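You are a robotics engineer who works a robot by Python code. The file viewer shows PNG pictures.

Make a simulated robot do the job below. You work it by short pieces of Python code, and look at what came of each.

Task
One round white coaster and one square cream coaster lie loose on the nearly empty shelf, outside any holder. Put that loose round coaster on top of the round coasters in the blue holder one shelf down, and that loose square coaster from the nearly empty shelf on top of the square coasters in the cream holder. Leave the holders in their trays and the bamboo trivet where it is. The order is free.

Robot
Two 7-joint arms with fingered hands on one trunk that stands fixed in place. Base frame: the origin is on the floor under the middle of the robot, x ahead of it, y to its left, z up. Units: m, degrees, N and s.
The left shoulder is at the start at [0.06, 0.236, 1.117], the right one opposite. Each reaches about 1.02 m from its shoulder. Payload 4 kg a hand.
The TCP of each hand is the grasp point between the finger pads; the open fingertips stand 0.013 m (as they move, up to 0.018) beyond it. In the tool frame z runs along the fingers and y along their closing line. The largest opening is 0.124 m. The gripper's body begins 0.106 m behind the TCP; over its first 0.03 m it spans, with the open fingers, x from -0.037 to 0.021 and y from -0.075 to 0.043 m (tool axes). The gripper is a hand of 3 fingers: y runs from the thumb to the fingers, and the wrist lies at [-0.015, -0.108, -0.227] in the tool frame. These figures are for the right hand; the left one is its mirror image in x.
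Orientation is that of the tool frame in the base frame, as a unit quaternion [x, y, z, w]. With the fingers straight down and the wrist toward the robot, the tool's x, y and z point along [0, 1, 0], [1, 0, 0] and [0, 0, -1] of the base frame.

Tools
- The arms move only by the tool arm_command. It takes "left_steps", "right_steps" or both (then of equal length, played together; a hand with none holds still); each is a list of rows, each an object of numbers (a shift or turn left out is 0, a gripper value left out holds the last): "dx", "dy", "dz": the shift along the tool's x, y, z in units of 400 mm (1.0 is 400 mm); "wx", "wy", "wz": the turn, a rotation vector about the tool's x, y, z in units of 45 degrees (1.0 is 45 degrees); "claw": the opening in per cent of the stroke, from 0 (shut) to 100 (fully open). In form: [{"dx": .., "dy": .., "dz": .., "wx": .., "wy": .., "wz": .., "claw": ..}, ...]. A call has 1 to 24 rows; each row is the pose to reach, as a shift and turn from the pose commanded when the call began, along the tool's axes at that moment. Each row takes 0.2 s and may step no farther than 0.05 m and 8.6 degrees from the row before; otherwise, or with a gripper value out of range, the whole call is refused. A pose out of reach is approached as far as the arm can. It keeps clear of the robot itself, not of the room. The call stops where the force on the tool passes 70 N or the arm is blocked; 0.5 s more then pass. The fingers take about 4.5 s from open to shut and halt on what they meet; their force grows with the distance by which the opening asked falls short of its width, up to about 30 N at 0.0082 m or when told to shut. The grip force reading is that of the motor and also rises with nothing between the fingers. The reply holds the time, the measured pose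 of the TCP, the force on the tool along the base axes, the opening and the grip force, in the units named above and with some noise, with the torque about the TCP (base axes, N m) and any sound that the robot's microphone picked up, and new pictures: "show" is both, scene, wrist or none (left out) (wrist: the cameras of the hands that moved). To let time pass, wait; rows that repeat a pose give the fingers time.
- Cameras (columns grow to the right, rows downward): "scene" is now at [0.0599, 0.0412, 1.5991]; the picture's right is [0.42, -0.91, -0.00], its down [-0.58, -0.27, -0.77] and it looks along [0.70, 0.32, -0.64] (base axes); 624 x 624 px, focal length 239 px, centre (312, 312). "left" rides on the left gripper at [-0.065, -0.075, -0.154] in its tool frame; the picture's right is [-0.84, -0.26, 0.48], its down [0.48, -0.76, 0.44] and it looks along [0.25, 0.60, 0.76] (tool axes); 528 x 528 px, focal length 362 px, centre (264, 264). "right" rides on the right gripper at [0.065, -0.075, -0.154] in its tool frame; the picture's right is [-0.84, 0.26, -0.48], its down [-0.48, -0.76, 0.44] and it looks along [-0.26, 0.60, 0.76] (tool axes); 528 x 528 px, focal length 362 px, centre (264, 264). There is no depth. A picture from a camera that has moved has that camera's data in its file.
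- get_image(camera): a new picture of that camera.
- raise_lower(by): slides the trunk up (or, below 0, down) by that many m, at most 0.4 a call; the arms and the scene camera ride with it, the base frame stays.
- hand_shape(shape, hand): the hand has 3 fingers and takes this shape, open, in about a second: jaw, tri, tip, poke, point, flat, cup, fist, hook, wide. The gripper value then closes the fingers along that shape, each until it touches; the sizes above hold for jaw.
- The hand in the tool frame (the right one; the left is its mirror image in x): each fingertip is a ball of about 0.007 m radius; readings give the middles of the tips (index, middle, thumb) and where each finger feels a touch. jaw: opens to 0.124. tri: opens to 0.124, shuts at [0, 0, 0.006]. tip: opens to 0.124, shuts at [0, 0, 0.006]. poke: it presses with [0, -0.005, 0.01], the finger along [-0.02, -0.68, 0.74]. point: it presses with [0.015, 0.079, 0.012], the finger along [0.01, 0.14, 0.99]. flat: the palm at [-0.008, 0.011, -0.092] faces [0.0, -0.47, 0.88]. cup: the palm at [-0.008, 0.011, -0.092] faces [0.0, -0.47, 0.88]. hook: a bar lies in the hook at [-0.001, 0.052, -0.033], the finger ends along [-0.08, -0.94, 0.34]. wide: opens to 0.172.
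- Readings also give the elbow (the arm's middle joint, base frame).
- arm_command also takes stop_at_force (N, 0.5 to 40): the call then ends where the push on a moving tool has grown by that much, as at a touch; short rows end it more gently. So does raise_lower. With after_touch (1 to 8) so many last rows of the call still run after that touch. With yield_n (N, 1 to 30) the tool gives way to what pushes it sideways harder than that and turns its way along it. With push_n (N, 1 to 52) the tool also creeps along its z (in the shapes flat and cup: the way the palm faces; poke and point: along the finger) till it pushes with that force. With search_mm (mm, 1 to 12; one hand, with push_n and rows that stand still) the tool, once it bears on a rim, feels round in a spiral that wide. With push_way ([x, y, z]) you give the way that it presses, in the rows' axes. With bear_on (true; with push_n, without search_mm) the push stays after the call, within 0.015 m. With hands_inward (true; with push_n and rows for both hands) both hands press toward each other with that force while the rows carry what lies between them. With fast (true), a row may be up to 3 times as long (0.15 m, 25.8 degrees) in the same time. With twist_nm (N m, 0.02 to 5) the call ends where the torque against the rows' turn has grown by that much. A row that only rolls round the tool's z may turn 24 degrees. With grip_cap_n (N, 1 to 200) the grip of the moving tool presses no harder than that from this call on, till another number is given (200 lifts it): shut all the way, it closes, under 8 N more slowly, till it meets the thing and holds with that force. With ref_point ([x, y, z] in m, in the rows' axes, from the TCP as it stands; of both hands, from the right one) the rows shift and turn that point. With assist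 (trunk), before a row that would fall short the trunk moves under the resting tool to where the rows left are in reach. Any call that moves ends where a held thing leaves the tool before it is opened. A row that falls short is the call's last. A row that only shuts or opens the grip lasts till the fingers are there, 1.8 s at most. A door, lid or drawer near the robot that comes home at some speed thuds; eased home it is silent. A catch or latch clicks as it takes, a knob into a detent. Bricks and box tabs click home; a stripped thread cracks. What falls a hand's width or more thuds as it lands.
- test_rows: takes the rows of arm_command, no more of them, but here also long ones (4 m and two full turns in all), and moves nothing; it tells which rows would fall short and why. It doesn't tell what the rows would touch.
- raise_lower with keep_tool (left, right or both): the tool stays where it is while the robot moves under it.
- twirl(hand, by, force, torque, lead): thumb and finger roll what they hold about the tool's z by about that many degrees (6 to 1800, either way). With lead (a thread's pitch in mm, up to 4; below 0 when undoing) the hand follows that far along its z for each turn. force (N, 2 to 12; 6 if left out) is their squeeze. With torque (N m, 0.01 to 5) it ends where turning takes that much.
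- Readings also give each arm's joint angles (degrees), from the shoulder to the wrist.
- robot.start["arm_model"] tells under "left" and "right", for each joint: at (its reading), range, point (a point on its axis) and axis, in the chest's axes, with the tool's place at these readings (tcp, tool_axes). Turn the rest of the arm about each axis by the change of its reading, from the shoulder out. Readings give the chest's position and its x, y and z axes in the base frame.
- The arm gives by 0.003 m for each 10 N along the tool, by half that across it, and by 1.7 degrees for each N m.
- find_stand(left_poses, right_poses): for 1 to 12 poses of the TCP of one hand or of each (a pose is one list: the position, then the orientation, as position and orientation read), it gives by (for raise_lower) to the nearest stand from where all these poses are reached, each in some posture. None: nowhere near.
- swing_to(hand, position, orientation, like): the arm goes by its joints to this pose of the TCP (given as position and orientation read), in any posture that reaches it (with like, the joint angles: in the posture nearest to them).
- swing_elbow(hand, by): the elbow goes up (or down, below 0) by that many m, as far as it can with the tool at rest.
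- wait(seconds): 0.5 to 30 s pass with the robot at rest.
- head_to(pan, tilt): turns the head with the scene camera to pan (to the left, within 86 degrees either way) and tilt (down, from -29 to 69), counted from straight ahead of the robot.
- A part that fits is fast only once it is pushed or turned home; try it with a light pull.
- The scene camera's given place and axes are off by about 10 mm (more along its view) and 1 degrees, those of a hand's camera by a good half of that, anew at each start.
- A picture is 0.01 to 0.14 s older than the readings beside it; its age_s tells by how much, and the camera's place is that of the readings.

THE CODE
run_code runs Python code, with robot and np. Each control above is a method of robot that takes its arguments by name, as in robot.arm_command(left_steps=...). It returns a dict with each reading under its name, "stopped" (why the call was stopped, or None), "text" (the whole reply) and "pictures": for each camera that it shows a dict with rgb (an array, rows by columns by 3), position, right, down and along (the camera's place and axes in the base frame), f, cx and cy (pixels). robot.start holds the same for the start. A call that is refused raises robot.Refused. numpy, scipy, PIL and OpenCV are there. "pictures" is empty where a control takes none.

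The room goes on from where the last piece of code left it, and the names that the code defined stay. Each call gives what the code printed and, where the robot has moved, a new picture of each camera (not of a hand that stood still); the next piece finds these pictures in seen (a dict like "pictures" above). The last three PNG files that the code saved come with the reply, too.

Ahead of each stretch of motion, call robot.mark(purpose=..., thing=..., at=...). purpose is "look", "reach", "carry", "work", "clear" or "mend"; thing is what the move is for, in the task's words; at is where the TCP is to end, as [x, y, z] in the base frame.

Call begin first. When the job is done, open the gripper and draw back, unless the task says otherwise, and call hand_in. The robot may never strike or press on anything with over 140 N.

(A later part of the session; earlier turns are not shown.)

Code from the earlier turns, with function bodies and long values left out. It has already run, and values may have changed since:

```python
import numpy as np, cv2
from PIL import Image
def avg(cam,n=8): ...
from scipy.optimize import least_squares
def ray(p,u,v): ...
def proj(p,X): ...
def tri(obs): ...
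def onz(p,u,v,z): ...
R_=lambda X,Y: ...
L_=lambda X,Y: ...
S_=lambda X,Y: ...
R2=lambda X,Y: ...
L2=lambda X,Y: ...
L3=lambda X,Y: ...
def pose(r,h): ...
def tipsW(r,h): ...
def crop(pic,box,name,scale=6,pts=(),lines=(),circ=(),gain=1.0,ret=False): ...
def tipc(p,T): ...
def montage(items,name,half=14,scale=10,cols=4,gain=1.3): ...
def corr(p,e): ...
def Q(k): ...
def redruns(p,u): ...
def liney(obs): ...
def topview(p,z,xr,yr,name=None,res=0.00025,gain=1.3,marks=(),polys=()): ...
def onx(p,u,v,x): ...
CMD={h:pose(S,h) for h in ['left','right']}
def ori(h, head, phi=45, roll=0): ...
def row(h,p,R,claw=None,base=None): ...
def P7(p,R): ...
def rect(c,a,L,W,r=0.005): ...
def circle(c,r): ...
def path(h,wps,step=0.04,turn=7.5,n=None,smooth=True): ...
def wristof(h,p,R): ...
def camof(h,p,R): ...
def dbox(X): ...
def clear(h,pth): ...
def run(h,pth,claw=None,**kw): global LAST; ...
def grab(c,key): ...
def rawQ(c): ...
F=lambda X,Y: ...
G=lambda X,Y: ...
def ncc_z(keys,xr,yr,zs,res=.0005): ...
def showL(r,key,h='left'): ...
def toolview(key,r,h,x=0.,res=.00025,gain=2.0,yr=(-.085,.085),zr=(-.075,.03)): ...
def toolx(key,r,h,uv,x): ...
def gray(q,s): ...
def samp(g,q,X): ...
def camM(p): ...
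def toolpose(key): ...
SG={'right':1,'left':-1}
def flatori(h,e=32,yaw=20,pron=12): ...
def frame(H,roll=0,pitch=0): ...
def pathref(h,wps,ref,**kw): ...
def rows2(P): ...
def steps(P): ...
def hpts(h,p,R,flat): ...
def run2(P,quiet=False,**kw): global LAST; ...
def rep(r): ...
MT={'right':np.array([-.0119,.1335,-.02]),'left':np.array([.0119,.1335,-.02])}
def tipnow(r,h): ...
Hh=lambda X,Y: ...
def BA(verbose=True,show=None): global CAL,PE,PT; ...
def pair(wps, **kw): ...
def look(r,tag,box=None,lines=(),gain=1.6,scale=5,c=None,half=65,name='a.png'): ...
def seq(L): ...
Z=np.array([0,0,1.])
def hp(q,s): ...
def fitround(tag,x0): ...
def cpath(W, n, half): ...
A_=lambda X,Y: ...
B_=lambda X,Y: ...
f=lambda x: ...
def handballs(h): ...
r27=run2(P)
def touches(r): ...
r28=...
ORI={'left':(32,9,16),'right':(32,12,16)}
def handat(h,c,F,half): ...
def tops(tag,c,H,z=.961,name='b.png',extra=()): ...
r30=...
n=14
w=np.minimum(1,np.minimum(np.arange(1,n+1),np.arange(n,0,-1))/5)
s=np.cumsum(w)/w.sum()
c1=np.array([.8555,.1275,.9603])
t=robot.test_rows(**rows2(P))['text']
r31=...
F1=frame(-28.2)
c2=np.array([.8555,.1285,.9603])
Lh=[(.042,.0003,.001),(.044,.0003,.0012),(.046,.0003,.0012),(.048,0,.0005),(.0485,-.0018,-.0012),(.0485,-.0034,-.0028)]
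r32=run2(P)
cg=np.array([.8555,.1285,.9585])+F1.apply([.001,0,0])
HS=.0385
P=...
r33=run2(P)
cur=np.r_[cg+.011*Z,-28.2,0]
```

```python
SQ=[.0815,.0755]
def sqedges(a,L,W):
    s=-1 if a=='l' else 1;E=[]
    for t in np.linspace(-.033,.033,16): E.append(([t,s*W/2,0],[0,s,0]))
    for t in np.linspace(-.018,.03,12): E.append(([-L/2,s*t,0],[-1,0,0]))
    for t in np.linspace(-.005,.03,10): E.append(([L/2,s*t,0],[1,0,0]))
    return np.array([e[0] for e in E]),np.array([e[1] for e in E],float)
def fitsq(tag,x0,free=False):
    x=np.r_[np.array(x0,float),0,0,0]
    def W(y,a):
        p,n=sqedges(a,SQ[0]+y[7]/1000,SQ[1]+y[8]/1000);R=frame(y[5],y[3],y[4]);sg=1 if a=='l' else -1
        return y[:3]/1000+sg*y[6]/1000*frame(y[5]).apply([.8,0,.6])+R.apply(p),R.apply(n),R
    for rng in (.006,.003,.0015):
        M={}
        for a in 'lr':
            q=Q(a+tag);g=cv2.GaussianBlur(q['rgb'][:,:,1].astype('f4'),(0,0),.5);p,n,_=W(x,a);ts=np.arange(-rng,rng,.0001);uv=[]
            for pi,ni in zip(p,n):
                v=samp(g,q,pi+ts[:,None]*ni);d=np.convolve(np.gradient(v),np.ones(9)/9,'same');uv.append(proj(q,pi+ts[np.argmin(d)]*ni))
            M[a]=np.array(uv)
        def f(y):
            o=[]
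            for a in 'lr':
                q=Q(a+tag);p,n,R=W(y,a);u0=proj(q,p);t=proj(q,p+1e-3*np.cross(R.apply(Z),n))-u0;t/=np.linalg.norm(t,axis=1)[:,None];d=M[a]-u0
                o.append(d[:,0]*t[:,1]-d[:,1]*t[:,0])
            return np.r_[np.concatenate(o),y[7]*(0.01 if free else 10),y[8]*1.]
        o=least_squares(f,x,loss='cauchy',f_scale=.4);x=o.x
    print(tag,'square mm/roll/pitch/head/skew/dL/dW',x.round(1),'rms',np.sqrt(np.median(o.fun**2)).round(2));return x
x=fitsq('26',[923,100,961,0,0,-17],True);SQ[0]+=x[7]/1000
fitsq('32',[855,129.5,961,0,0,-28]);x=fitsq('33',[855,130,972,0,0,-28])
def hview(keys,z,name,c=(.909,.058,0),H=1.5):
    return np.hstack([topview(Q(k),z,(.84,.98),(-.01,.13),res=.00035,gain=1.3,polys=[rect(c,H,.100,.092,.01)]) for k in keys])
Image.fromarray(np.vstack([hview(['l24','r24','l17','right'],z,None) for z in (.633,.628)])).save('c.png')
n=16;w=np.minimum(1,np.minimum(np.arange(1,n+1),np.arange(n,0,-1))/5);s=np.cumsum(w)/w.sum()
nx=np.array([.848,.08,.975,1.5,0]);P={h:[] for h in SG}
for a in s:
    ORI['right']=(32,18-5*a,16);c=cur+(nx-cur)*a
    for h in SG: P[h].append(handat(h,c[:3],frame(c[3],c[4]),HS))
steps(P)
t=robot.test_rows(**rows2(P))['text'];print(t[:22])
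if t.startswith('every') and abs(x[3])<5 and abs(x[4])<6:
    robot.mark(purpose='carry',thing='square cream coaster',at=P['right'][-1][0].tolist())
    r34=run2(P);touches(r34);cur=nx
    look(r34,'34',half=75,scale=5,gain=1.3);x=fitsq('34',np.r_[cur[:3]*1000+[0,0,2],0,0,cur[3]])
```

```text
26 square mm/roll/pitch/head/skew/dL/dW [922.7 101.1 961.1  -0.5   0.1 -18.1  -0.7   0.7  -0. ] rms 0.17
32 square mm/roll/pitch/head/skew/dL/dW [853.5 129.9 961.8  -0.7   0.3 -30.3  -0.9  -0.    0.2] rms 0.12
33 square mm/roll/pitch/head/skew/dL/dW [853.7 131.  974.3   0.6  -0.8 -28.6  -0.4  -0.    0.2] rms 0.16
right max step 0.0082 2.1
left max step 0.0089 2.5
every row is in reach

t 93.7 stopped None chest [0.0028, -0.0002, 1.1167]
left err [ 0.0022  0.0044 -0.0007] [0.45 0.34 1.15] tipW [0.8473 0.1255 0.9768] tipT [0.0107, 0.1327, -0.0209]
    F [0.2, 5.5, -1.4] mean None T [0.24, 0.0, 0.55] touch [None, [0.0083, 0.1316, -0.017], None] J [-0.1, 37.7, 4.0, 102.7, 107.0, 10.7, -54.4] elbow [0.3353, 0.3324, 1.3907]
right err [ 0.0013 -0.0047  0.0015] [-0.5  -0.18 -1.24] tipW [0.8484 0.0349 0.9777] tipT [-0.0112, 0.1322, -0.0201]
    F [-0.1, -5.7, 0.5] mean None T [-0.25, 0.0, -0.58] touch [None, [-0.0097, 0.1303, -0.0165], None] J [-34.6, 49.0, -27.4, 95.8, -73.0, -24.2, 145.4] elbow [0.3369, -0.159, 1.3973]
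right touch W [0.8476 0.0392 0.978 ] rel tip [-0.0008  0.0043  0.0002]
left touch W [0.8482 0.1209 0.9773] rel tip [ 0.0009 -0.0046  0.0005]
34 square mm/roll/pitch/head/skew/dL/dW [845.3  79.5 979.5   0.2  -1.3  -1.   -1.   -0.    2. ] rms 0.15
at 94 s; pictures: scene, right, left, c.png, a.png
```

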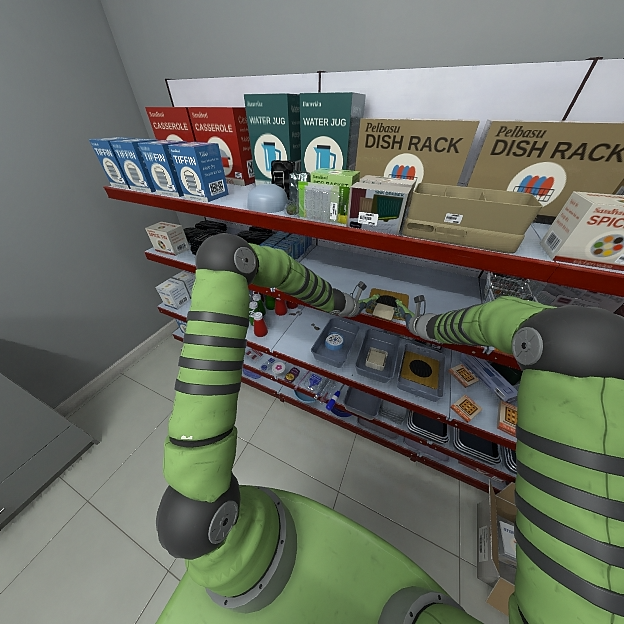

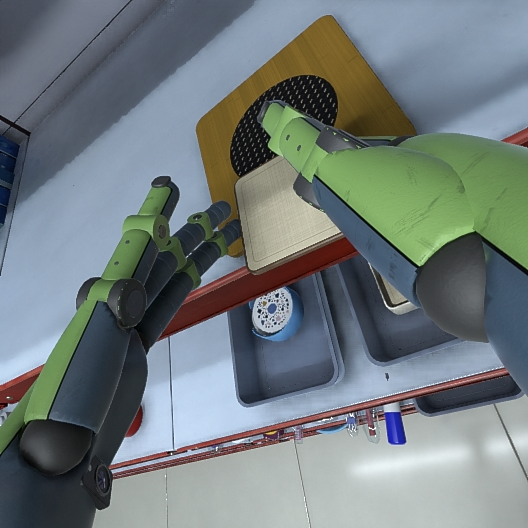

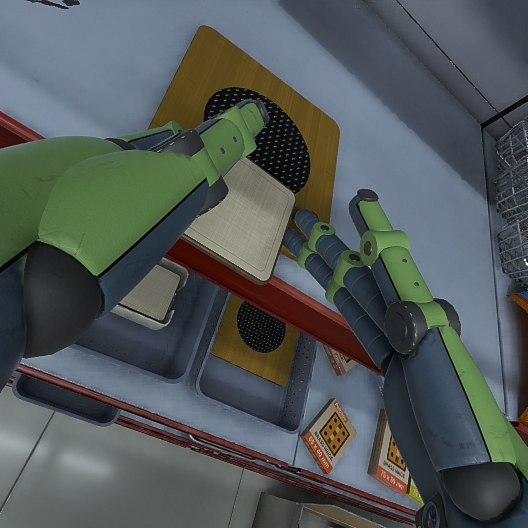

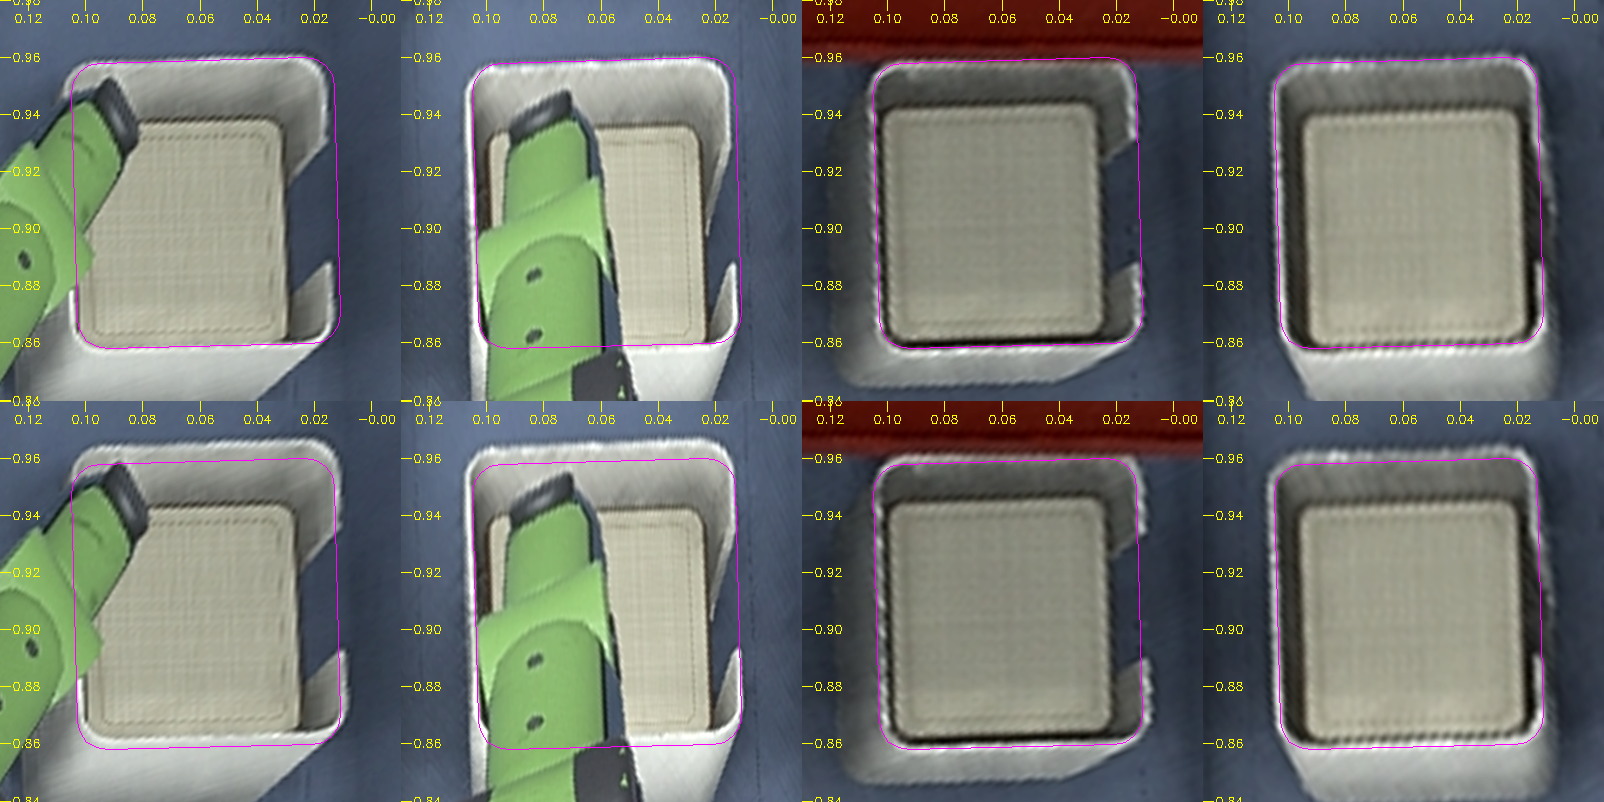

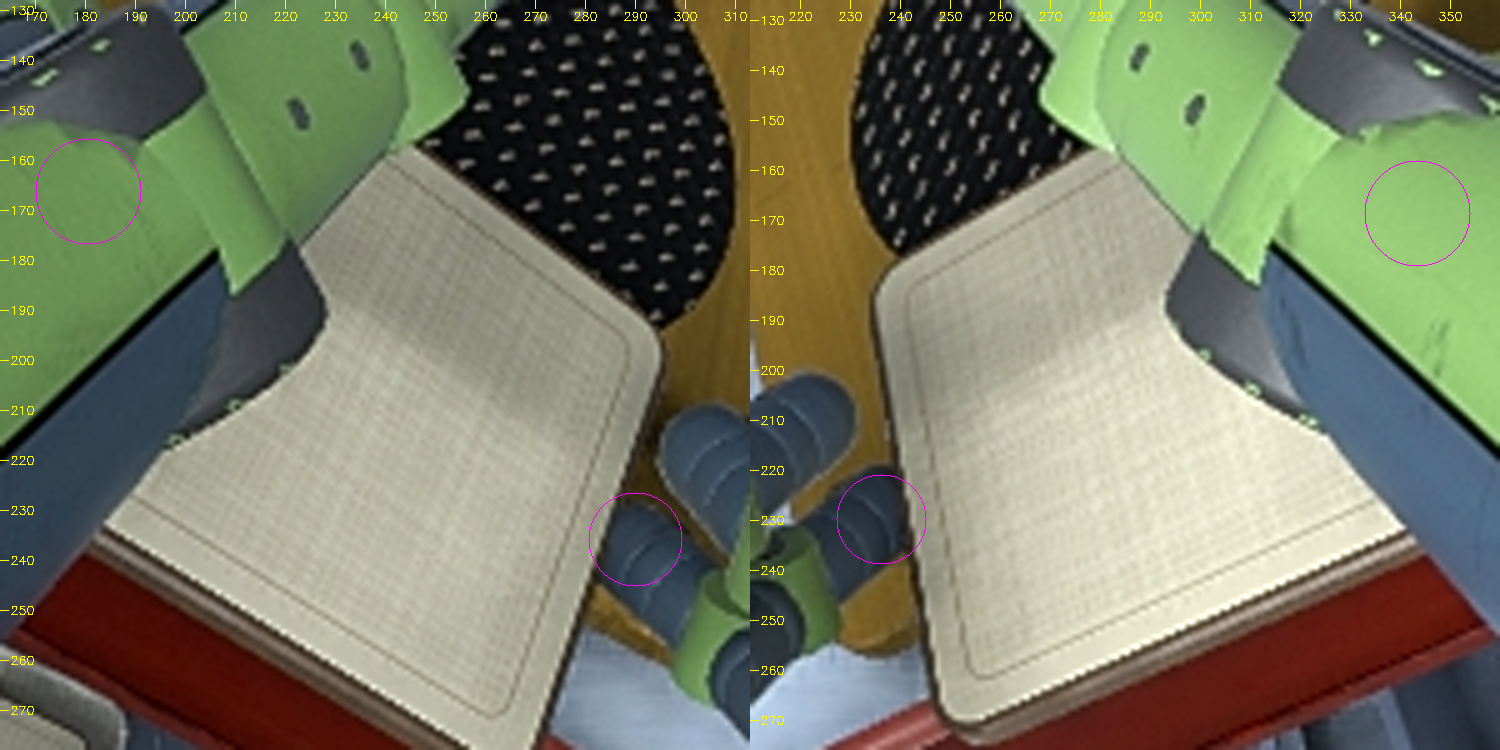

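```python
P,X=cpath([cur,[.763,.063,.979,2,0]],11,HS)
steps(P)
t=robot.test_rows(**rows2(P))['text'];print(t[:22])
if t.startswith('every'):
    robot.mark(purpose='carry',thing='square cream coaster',at=P['right'][-1][0].tolist())
    r35=run2(P);cur=X[-1];touches(r35)
    look(r35,'35',half=75,gain=1.2);x=fitsq('35',np.r_[cur[:3]*1000+[-2,0,3],0,-1,cur[3]-2])
    ok=not r35['stopped'] and x[0]<770 and abs(x[3])<5 and abs(x[4])<6 and r35['left_wrist_torque'][2]>.35
    if ok:
        robot.mark(purpose='carry',thing='square cream coaster',at=(P['right'][-1][0]-.3*Z).tolist())
        LAST=r36=robot.raise_lower(by=-.3)
        dz=r36['chest position'][2]-r35['chest position'][2];print(r36['time'],r36['stopped'],dz)
        for h in SG: CMD[h]=(CMD[h][0]+dz*Z,CMD[h][1])
        cur=cur+[0,0,dz,0,0];rep(r36);touches(r36)
        look(r36,'36',half=75,gain=1.2);x=fitsq('36',x[:6]+[0,0,dz*1000,0,0,0])
        Image.fromarray(hview(['l36','r36'],.6325,None,c=(.909,.059,0))).save('c.png')
```

```text
right max step 0.0124 0.1
left max step 0.0124 0.1
every row is in reach

t 96.5 stopped None chest [0.0023, 0.0002, 1.1163]
left err [ 0.0017  0.0017 -0.0009] [0.42 0.34 1.13] tipW [0.7615 0.1059 0.9801] tipT [0.0111, 0.133, -0.0209]
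    F [-0.1, 4.6, -0.1] mean None T [0.17, 0.01, 0.5] touch [None, [0.0088, 0.1311, -0.016], None] J [-16.2, 30.4, -11.8, 119.2, 133.2, 19.7, -73.8] elbow [0.2877, 0.2917, 1.442]
right err [ 0.0023 -0.0052  0.0007] [-0.44  0.22 -1.3 ] tipW [0.7655 0.0155 0.9803] tipT [-0.0113, 0.1336, -0.0218]
    F [0.8, -4.5, 0.1] mean None T [-0.21, 0.0, -0.5] touch [None, [-0.0093, 0.1323, -0.0185], None] J [-41.1, 40.9, -31.6, 113.1, -58.3, -27.4, 128.8] elbow [0.2902, -0.171, 1.4348]
right touch W [0.7654 0.0195 0.9808] rel tip [-0.0001  0.004   0.0006]
left touch W [0.7618 0.1002 0.9804] rel tip [ 0.0004 -0.0057  0.0003]
35 square mm/roll/pitch/head/skew/dL/dW [760.3  59.5 983.6   1.5  -2.7   0.4  -0.1  -0.    0. ] rms 0.22
101.2 None -0.29780000000000006
left err [ 0.002   0.0027 -0.0024] [0.38 0.17 1.35] tipW [0.7612 0.1066 0.682 ] tipT [0.0104, 0.1321, -0.0208]
    F [-1.1, 4.6, 0.0] mean None T [0.26, 0.05, 0.55] touch [None, [0.01, 0.1315, -0.0167], None] J [-15.4, 30.3, -10.8, 119.2, 134.4, 19.3, -75.2] elbow [0.286, 0.2949, 1.1404]
right err [ 0.0015 -0.0054 -0.0013] [-0.56  0.04 -1.42] tipW [0.7642 0.0155 0.6809] tipT [-0.0114, 0.133, -0.0213]
    F [0.7, -6.3, -0.8] mean None T [-0.21, -0.04, -0.59] touch [None, [-0.0088, 0.1318, -0.0156], None] J [-41.6, 41.2, -32.3, 113.1, -58.4, -27.6, 129.4] elbow [0.2874, -0.1678, 1.1361]
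right touch W [0.7646 0.0219 0.6807] rel tip [ 0.0004  0.0064 -0.0001]
left touch W [0.7617 0.1027 0.6806] rel tip [ 0.0004 -0.0039 -0.0014]
36 square mm/roll/pitch/head/skew/dL/dW [760.6  60.2 681.6   0.1  -3.3   0.8   0.2  -0.    0.2] rms 0.13
at 101 s; pictures: scene, right, left, a.png, c.png
```

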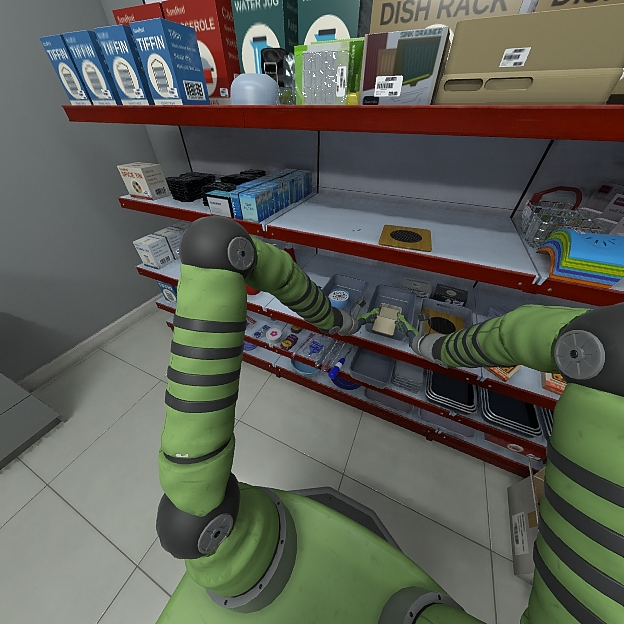

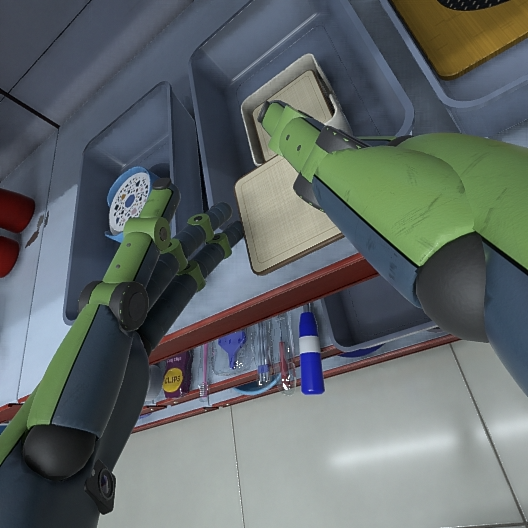

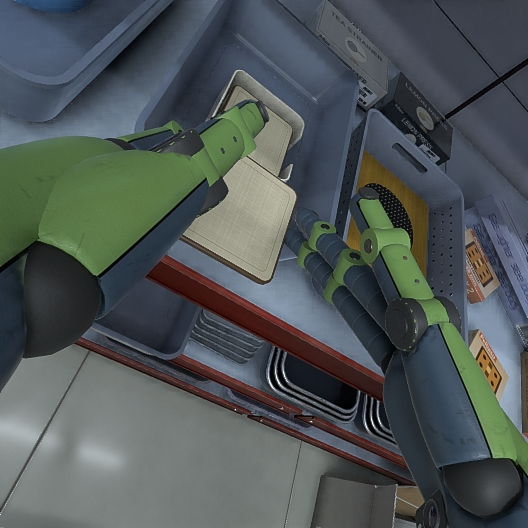

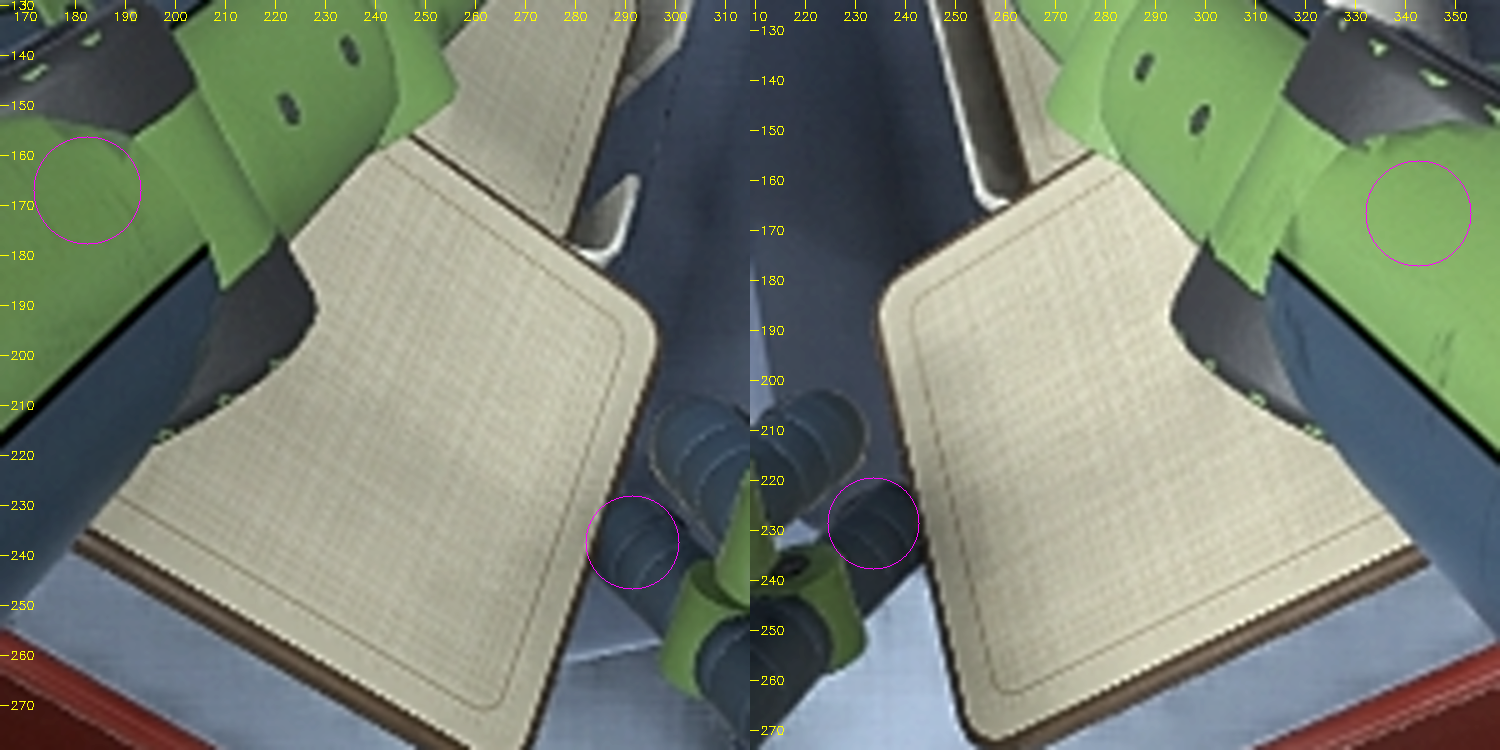

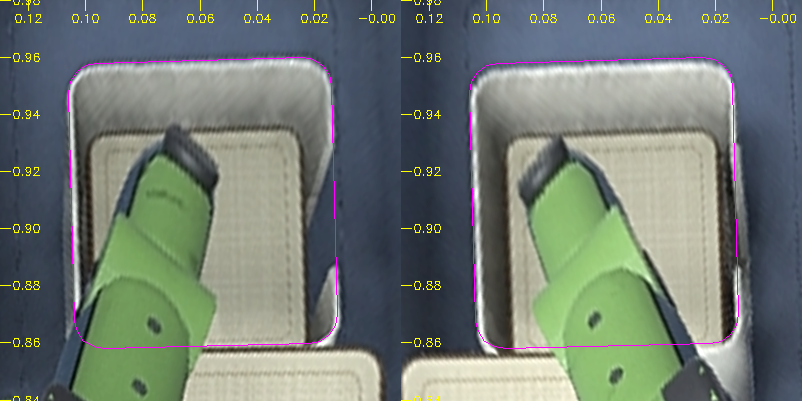

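```python
def cpath6(W,n,half):
    from scipy.interpolate import PchipInterpolator
    W=np.array(W,float);t=np.r_[0,np.cumsum(np.linalg.norm(np.diff(W*[1,1,1,.002,.002,.002],axis=0),axis=1))]
    w=np.minimum(1,np.minimum(np.arange(1,n+1),np.arange(n,0,-1))/min(5,n/2));s=np.cumsum(w)/w.sum()*t[-1]
    X=PchipInterpolator(t,W)(s)
    return seq([(x[:3],frame(*x[3:]),half) for x in X]),X
cur=np.r_[cur[:5],0]
P,X=cpath6([cur,[.845,.0615,.668,2.3,1,2],[.9105,.0595,.645,2.6,2,3.3]],16,HS)
steps(P)
for h in P: clear(h,P[h])
t=robot.test_rows(**rows2(P))['text'];print(t[:22])
HC=np.array([.908,.058,.632])
def chk(r,tag):
    look(r,tag,half=85,scale=4,gain=1.3,lines=[rect(HC,1.3,.098,.09,.009)]);x=fitsq(tag,np.r_[cur[:3]*1000+[-2,-2,2],cur[4],0,cur[3]-1.2])
    Image.fromarray(np.hstack([topview(Q(k+tag),.632,(.84,.98),(-.01,.13),res=.00025,gain=1.4,polys=[rect(x[:3]/1000,x[5],.098,.09,.009)]) for k in 'lr'])).save('c.png')
    grab('scene','s'+tag);crop(Q('s'+tag),(335,275,445,355),'b.png',10,gain=1.5);return x
if t.startswith('every'):
    robot.mark(purpose='carry',thing='square cream coaster',at=P['right'][-1][0].tolist())
    r37=run2(P);cur=X[-1];touches(r37);x=chk(r37,'37')
```

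```text
right max step 0.0129 0.4
left max step 0.013 0.4
n 16 wrist 0.105 cam 0.051 tips 0.039
n 16 wrist 0.119 cam 0.054 tips 0.041
every row is in reach

t 105.1 stopped None chest [0.0013, 0.0008, 0.8185]
left err [ 0.0025  0.0034 -0.0024] [ 0.52 -0.1   0.97] tipW [0.9097 0.1028 0.6466] tipT [0.0111, 0.1324, -0.0199]
    F [-1.2, 5.1, -0.6] mean None T [0.29, 0.03, 0.52] touch [None, [0.009, 0.13, -0.0145], None] J [18.5, 53.9, 37.0, 86.5, 106.0, -14.5, -69.1] elbow [0.3887, 0.3882, 0.9826]
right err [ 0.0011 -0.0058 -0.0017] [-0.87  0.18 -1.11] tipW [0.9119 0.0132 0.6427] tipT [-0.011, 0.1328, -0.02]
    F [0.6, -6.0, -0.3] mean None T [-0.27, 0.01, -0.56] touch [None, [-0.0093, 0.131, -0.0168], None] J [-27.4, 57.6, -28.3, 79.5, -92.2, -30.9, 167.0] elbow [0.3819, -0.1594, 1.0419]
right touch W [0.9112 0.0172 0.6434] rel tip [-0.0007  0.0039  0.0007]
left touch W [0.9097 0.0965 0.6465] rel tip [-0.     -0.0063 -0.0001]
37 square mm/roll/pitch/head/skew/dL/dW [908.8  56.5 647.2   1.8   0.2   0.5  -0.2  -0.    0.2] rms 0.13
at 105 s; pictures: scene, right, left, a.png, c.png, b.png
```

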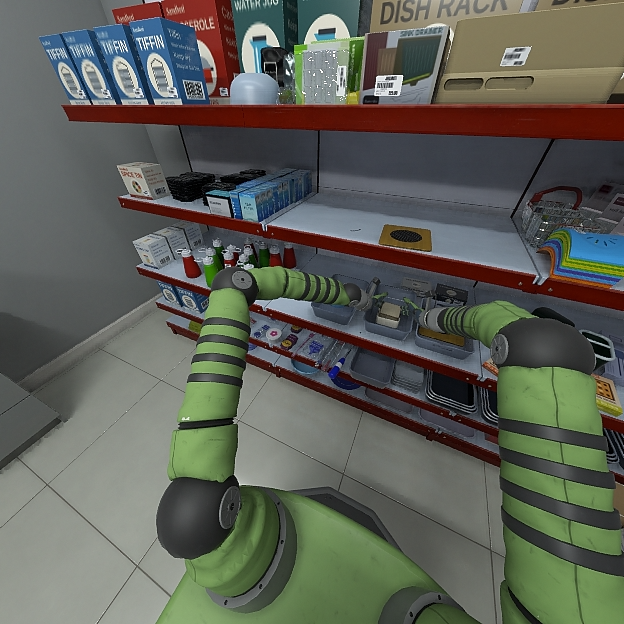

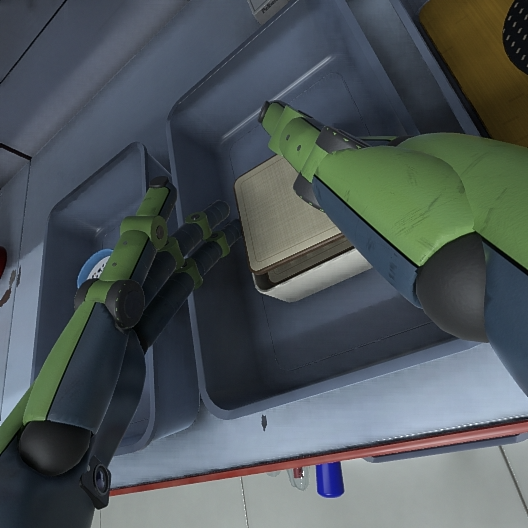

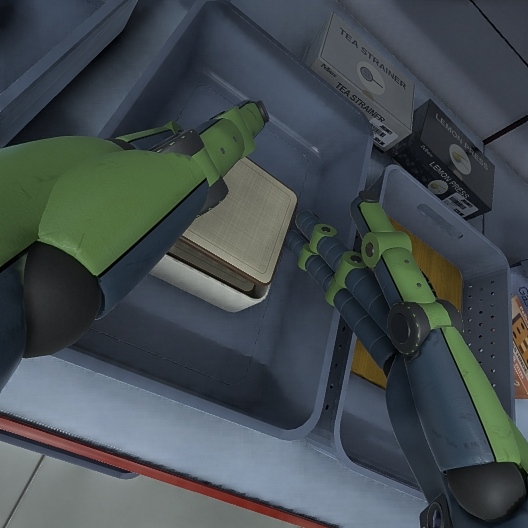

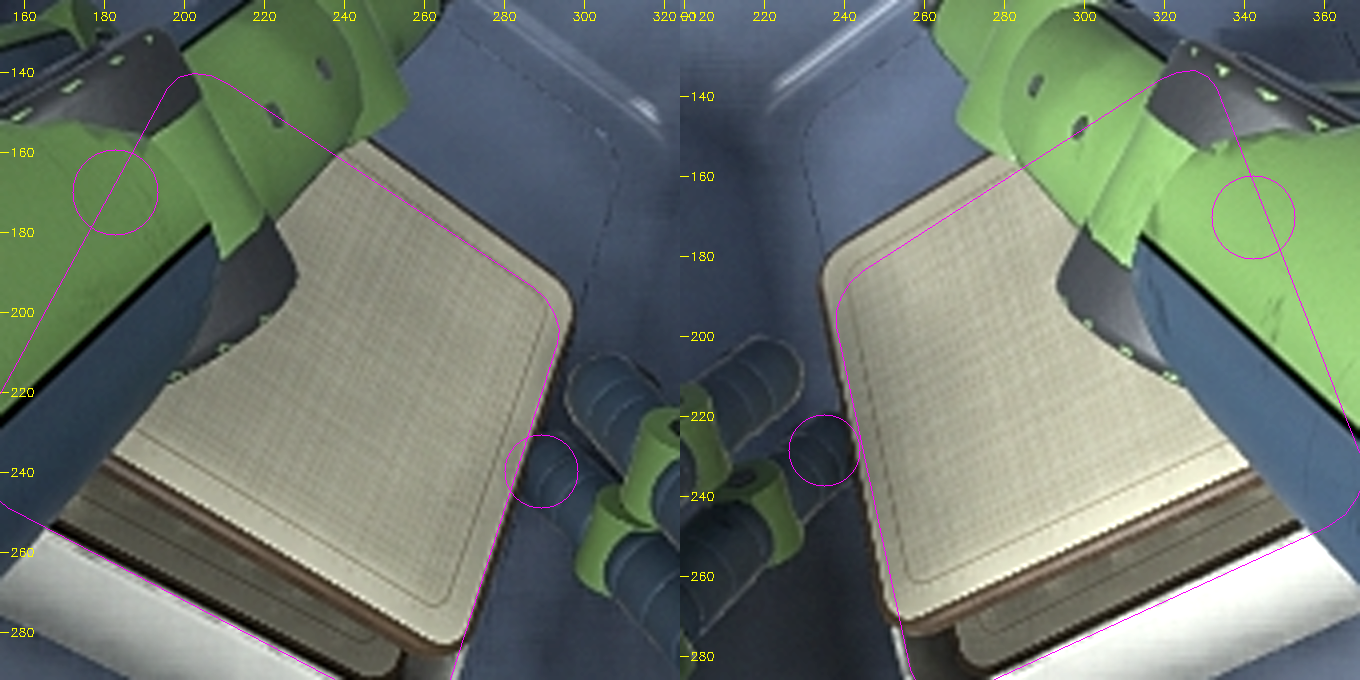

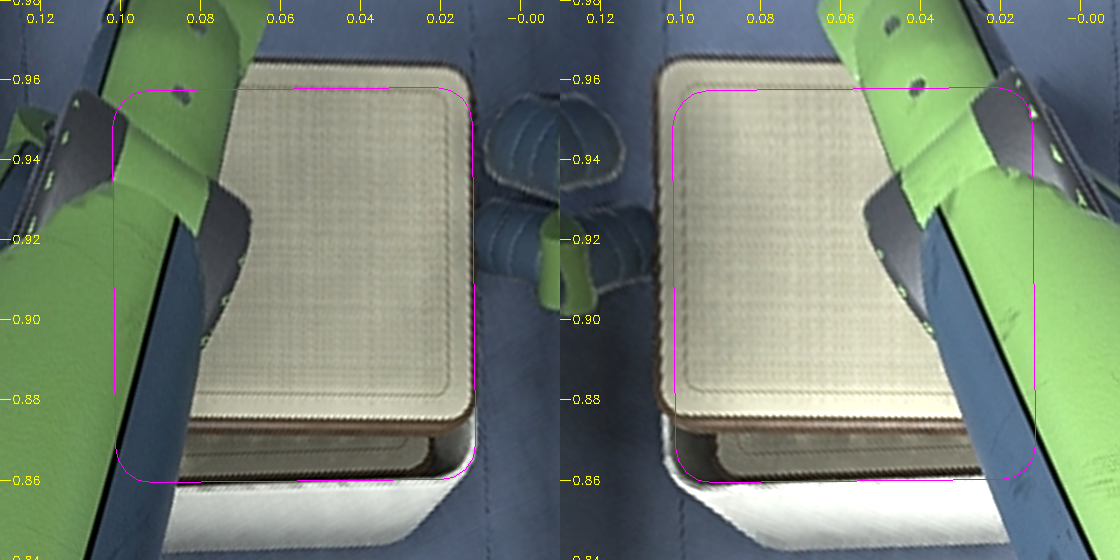

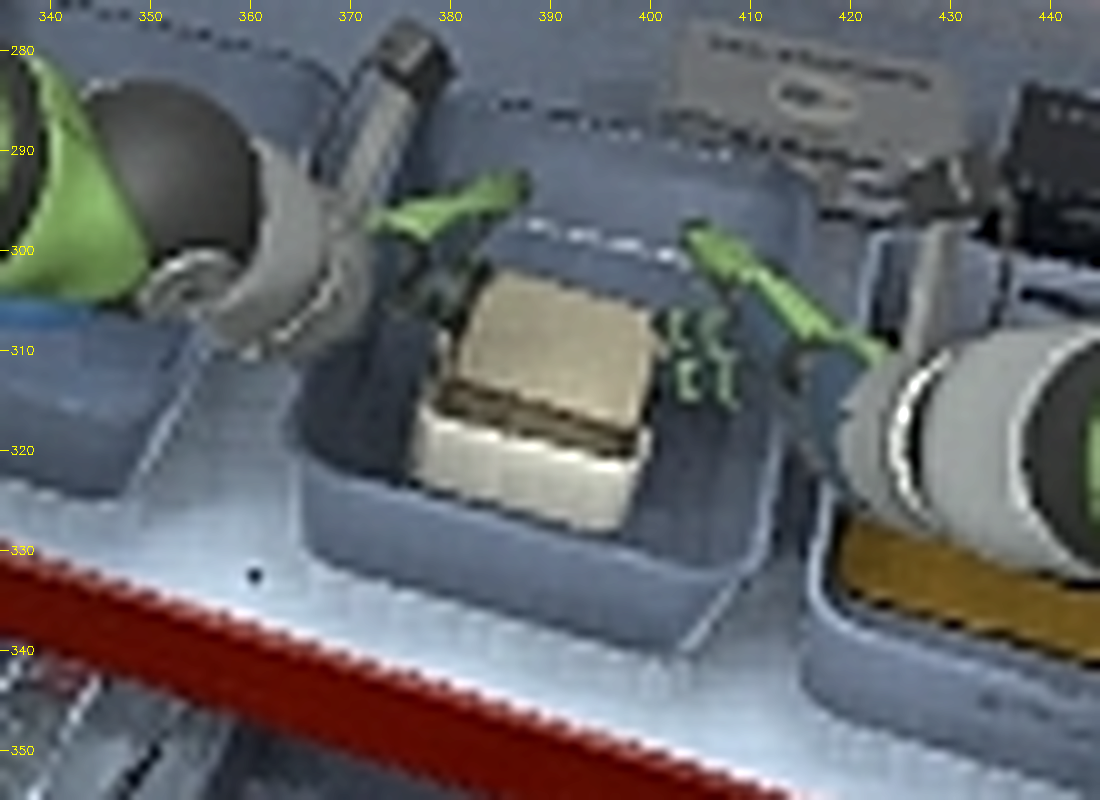

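```python
P,X=cpath6([cur,[.9098,.0603,.6378,3.1,4,3.3]],6,HS)
t=robot.test_rows(**rows2(P))['text'];print(t[:22])
if t.startswith('every'):
    robot.mark(purpose='carry',thing='square cream coaster',at=P['right'][-1][0].tolist())
    r38=run2(P);cur=X[-1];touches(r38);x=chk(r38,'38')
```

```text
every row is in reach

t 107.0 stopped None chest [0.0013, 0.0007, 0.8185]
left err [ 0.0023  0.0031 -0.0029] [0.34 0.05 0.85] tipW [0.9088 0.1025 0.6398] tipT [0.0109, 0.1326, -0.0196]
    F [-0.5, 4.7, 0.7] mean None T [0.3, -0.02, 0.53] touch [None, [0.0102, 0.1306, -0.0164], None] J [16.5, 53.6, 34.5, 86.4, 103.9, -14.6, -66.4] elbow [0.3954, 0.3771, 0.9864]
right err [ 0.0014 -0.0058 -0.0034] [-0.9  -0.09 -1.33] tipW [0.9118 0.0141 0.6336] tipT [-0.0104, 0.1324, -0.0197]
    F [0.6, -5.0, -0.9] mean None T [-0.26, 0.06, -0.59] touch [None, [-0.0088, 0.1319, -0.0145], None] J [-25.6, 57.9, -26.7, 79.9, -89.4, -31.6, 163.6] elbow [0.3894, -0.1709, 1.0337]
right touch W [0.9122 0.0195 0.6329] rel tip [ 0.0004  0.0054 -0.0006]
left touch W [0.9081 0.0987 0.6394] rel tip [-0.0008 -0.0037 -0.0004]
38 square mm/roll/pitch/head/skew/dL/dW [907.4  58.  639.7   3.7   0.7  -0.6  -0.8  -0.    0.2] rms 0.14
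at 107 s; pictures: scene, right, left, a.png, c.png, b.png
```

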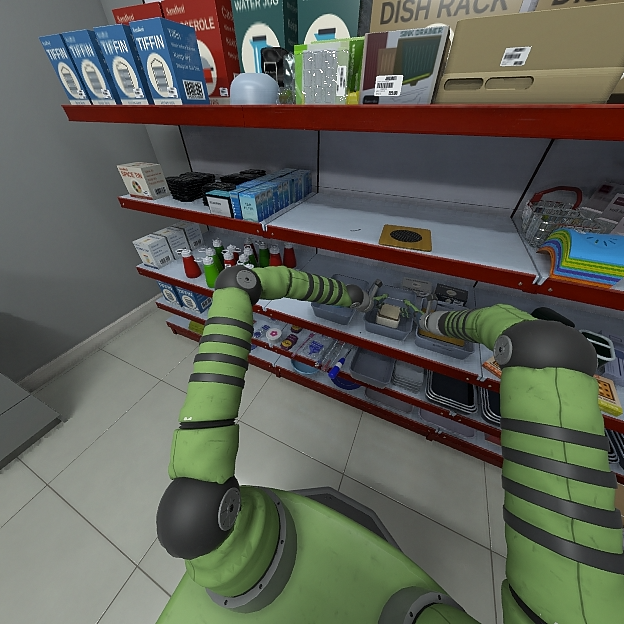

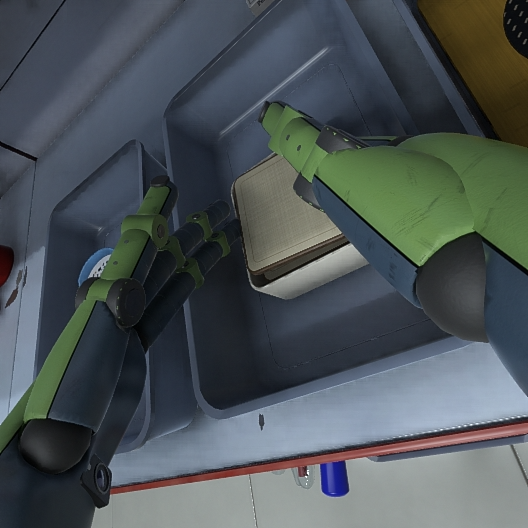

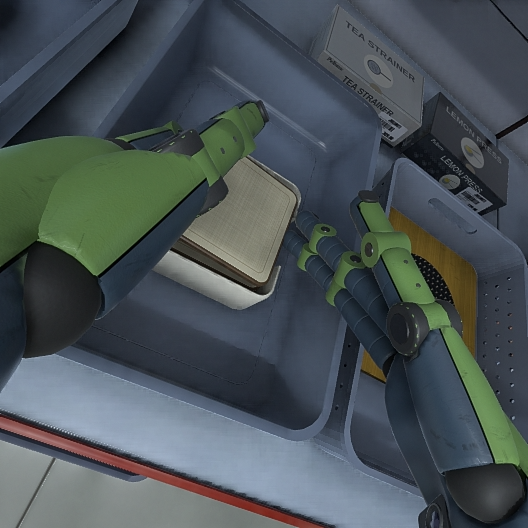

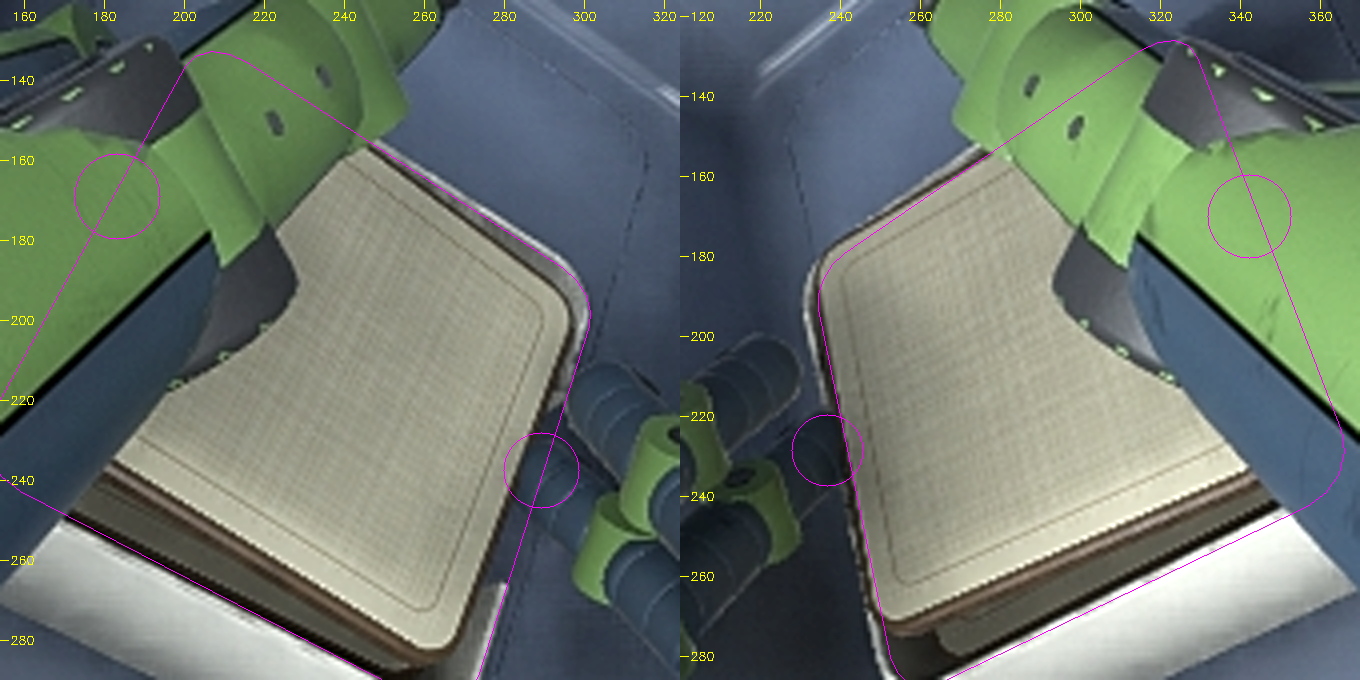

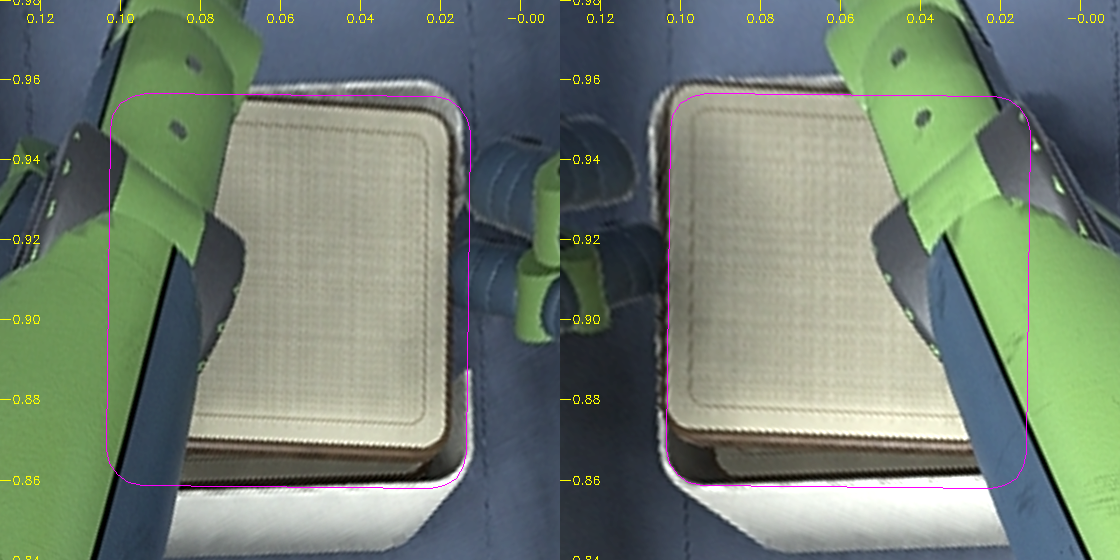

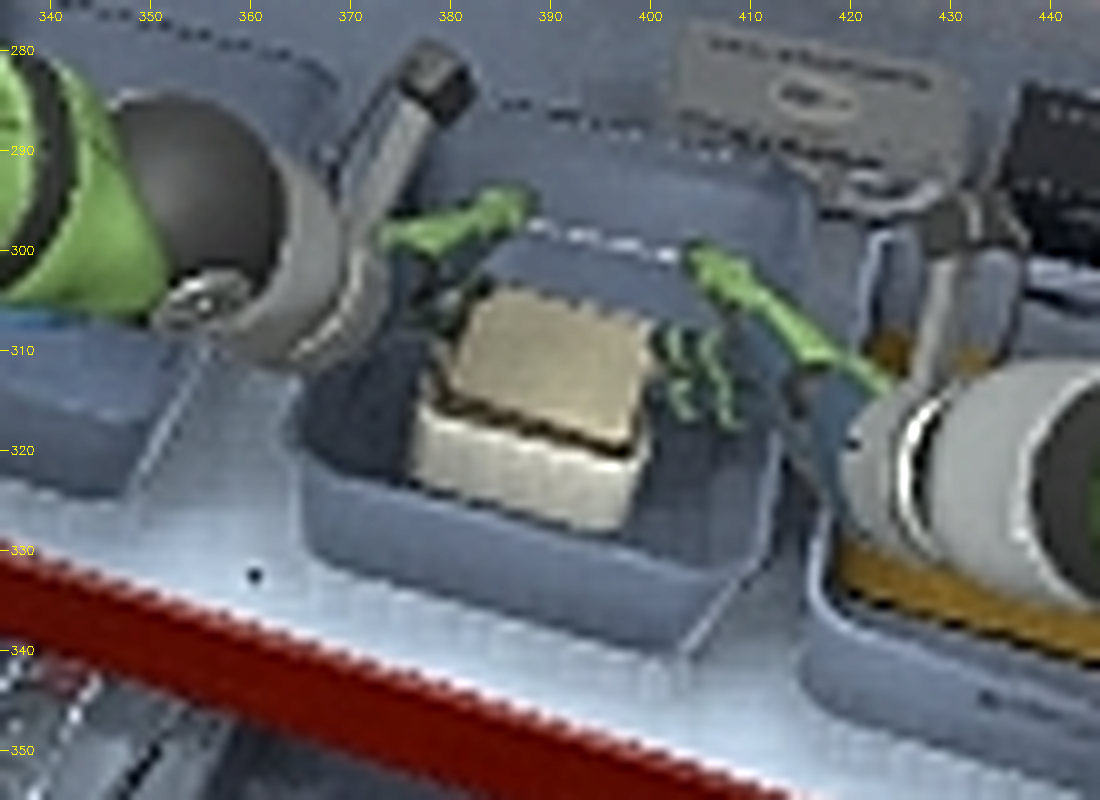

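```python
Fc=frame(4,4,3.3);c=cur[:3]+[.0011,.0005,0]
P=seq([(c+dz*Z+[-du,0,0],Fc,hf) for hf,dz,du in [(.040,0,0),(.042,0,0),(.044,0,0),(.0465,.0003,0),(.0485,.001,0),(.050,.003,0),(.051,.010,.002),(.052,.020,.008),(.053,.028,.018),(.053,.032,.026)]])
for h in P: clear(h,P[h])
t=robot.test_rows(**rows2(P))['text'];print(t[:22])
if t.startswith('every'):
    robot.mark(purpose='clear',thing='square cream coaster',at=P['right'][-1][0].tolist())
    r39=run2(P)
    look(r39,'39',half=85,gain=1.3,scale=4,c=HC);x=fitsq('39',[908.5,58.5,626.5,0,0,0.5])
    grab('scene','s39');crop(Q('s39'),(305,265,445,355),'b.png',8,gain=1.5)
```

```text
n 10 wrist 0.104 cam 0.049 tips 0.057
n 10 wrist 0.121 cam 0.053 tips 0.06
every row is in reach

t 109.8 stopped None chest [0.0012, 0.0007, 0.8186]
left err [ 0.0016 -0.0006 -0.0032] [-0.13 -0.11  0.11] tipW [0.882  0.1124 0.6729] tipT [0.0109, 0.1319, -0.0205]
    F [0.1, 0.1, -0.2] mean None T [-0.02, -0.01, 0.01] touch None J [18.0, 47.6, 35.4, 92.7, 104.0, -14.2, -63.6] elbow [0.3668, 0.3884, 1.0173]
right err [-0.0003 -0.0013 -0.002 ] [-0.25  0.06 -0.13] tipW [0.8876 0.0077 0.665 ] tipT [-0.0104, 0.1324, -0.0197]
    F [-0.4, -0.1, -0.5] mean None T [0.0, 0.01, 0.01] touch None J [-27.3, 52.9, -28.6, 85.0, -91.1, -34.7, 163.4] elbow [0.3692, -0.179, 1.0644]
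39 square mm/roll/pitch/head/skew/dL/dW [903.4  57.9 629.2  -0.8   0.6   0.3  -0.3  -0.    0.2] rms 0.14
at 110 s; pictures: scene, right, left, a.png, b.png
```

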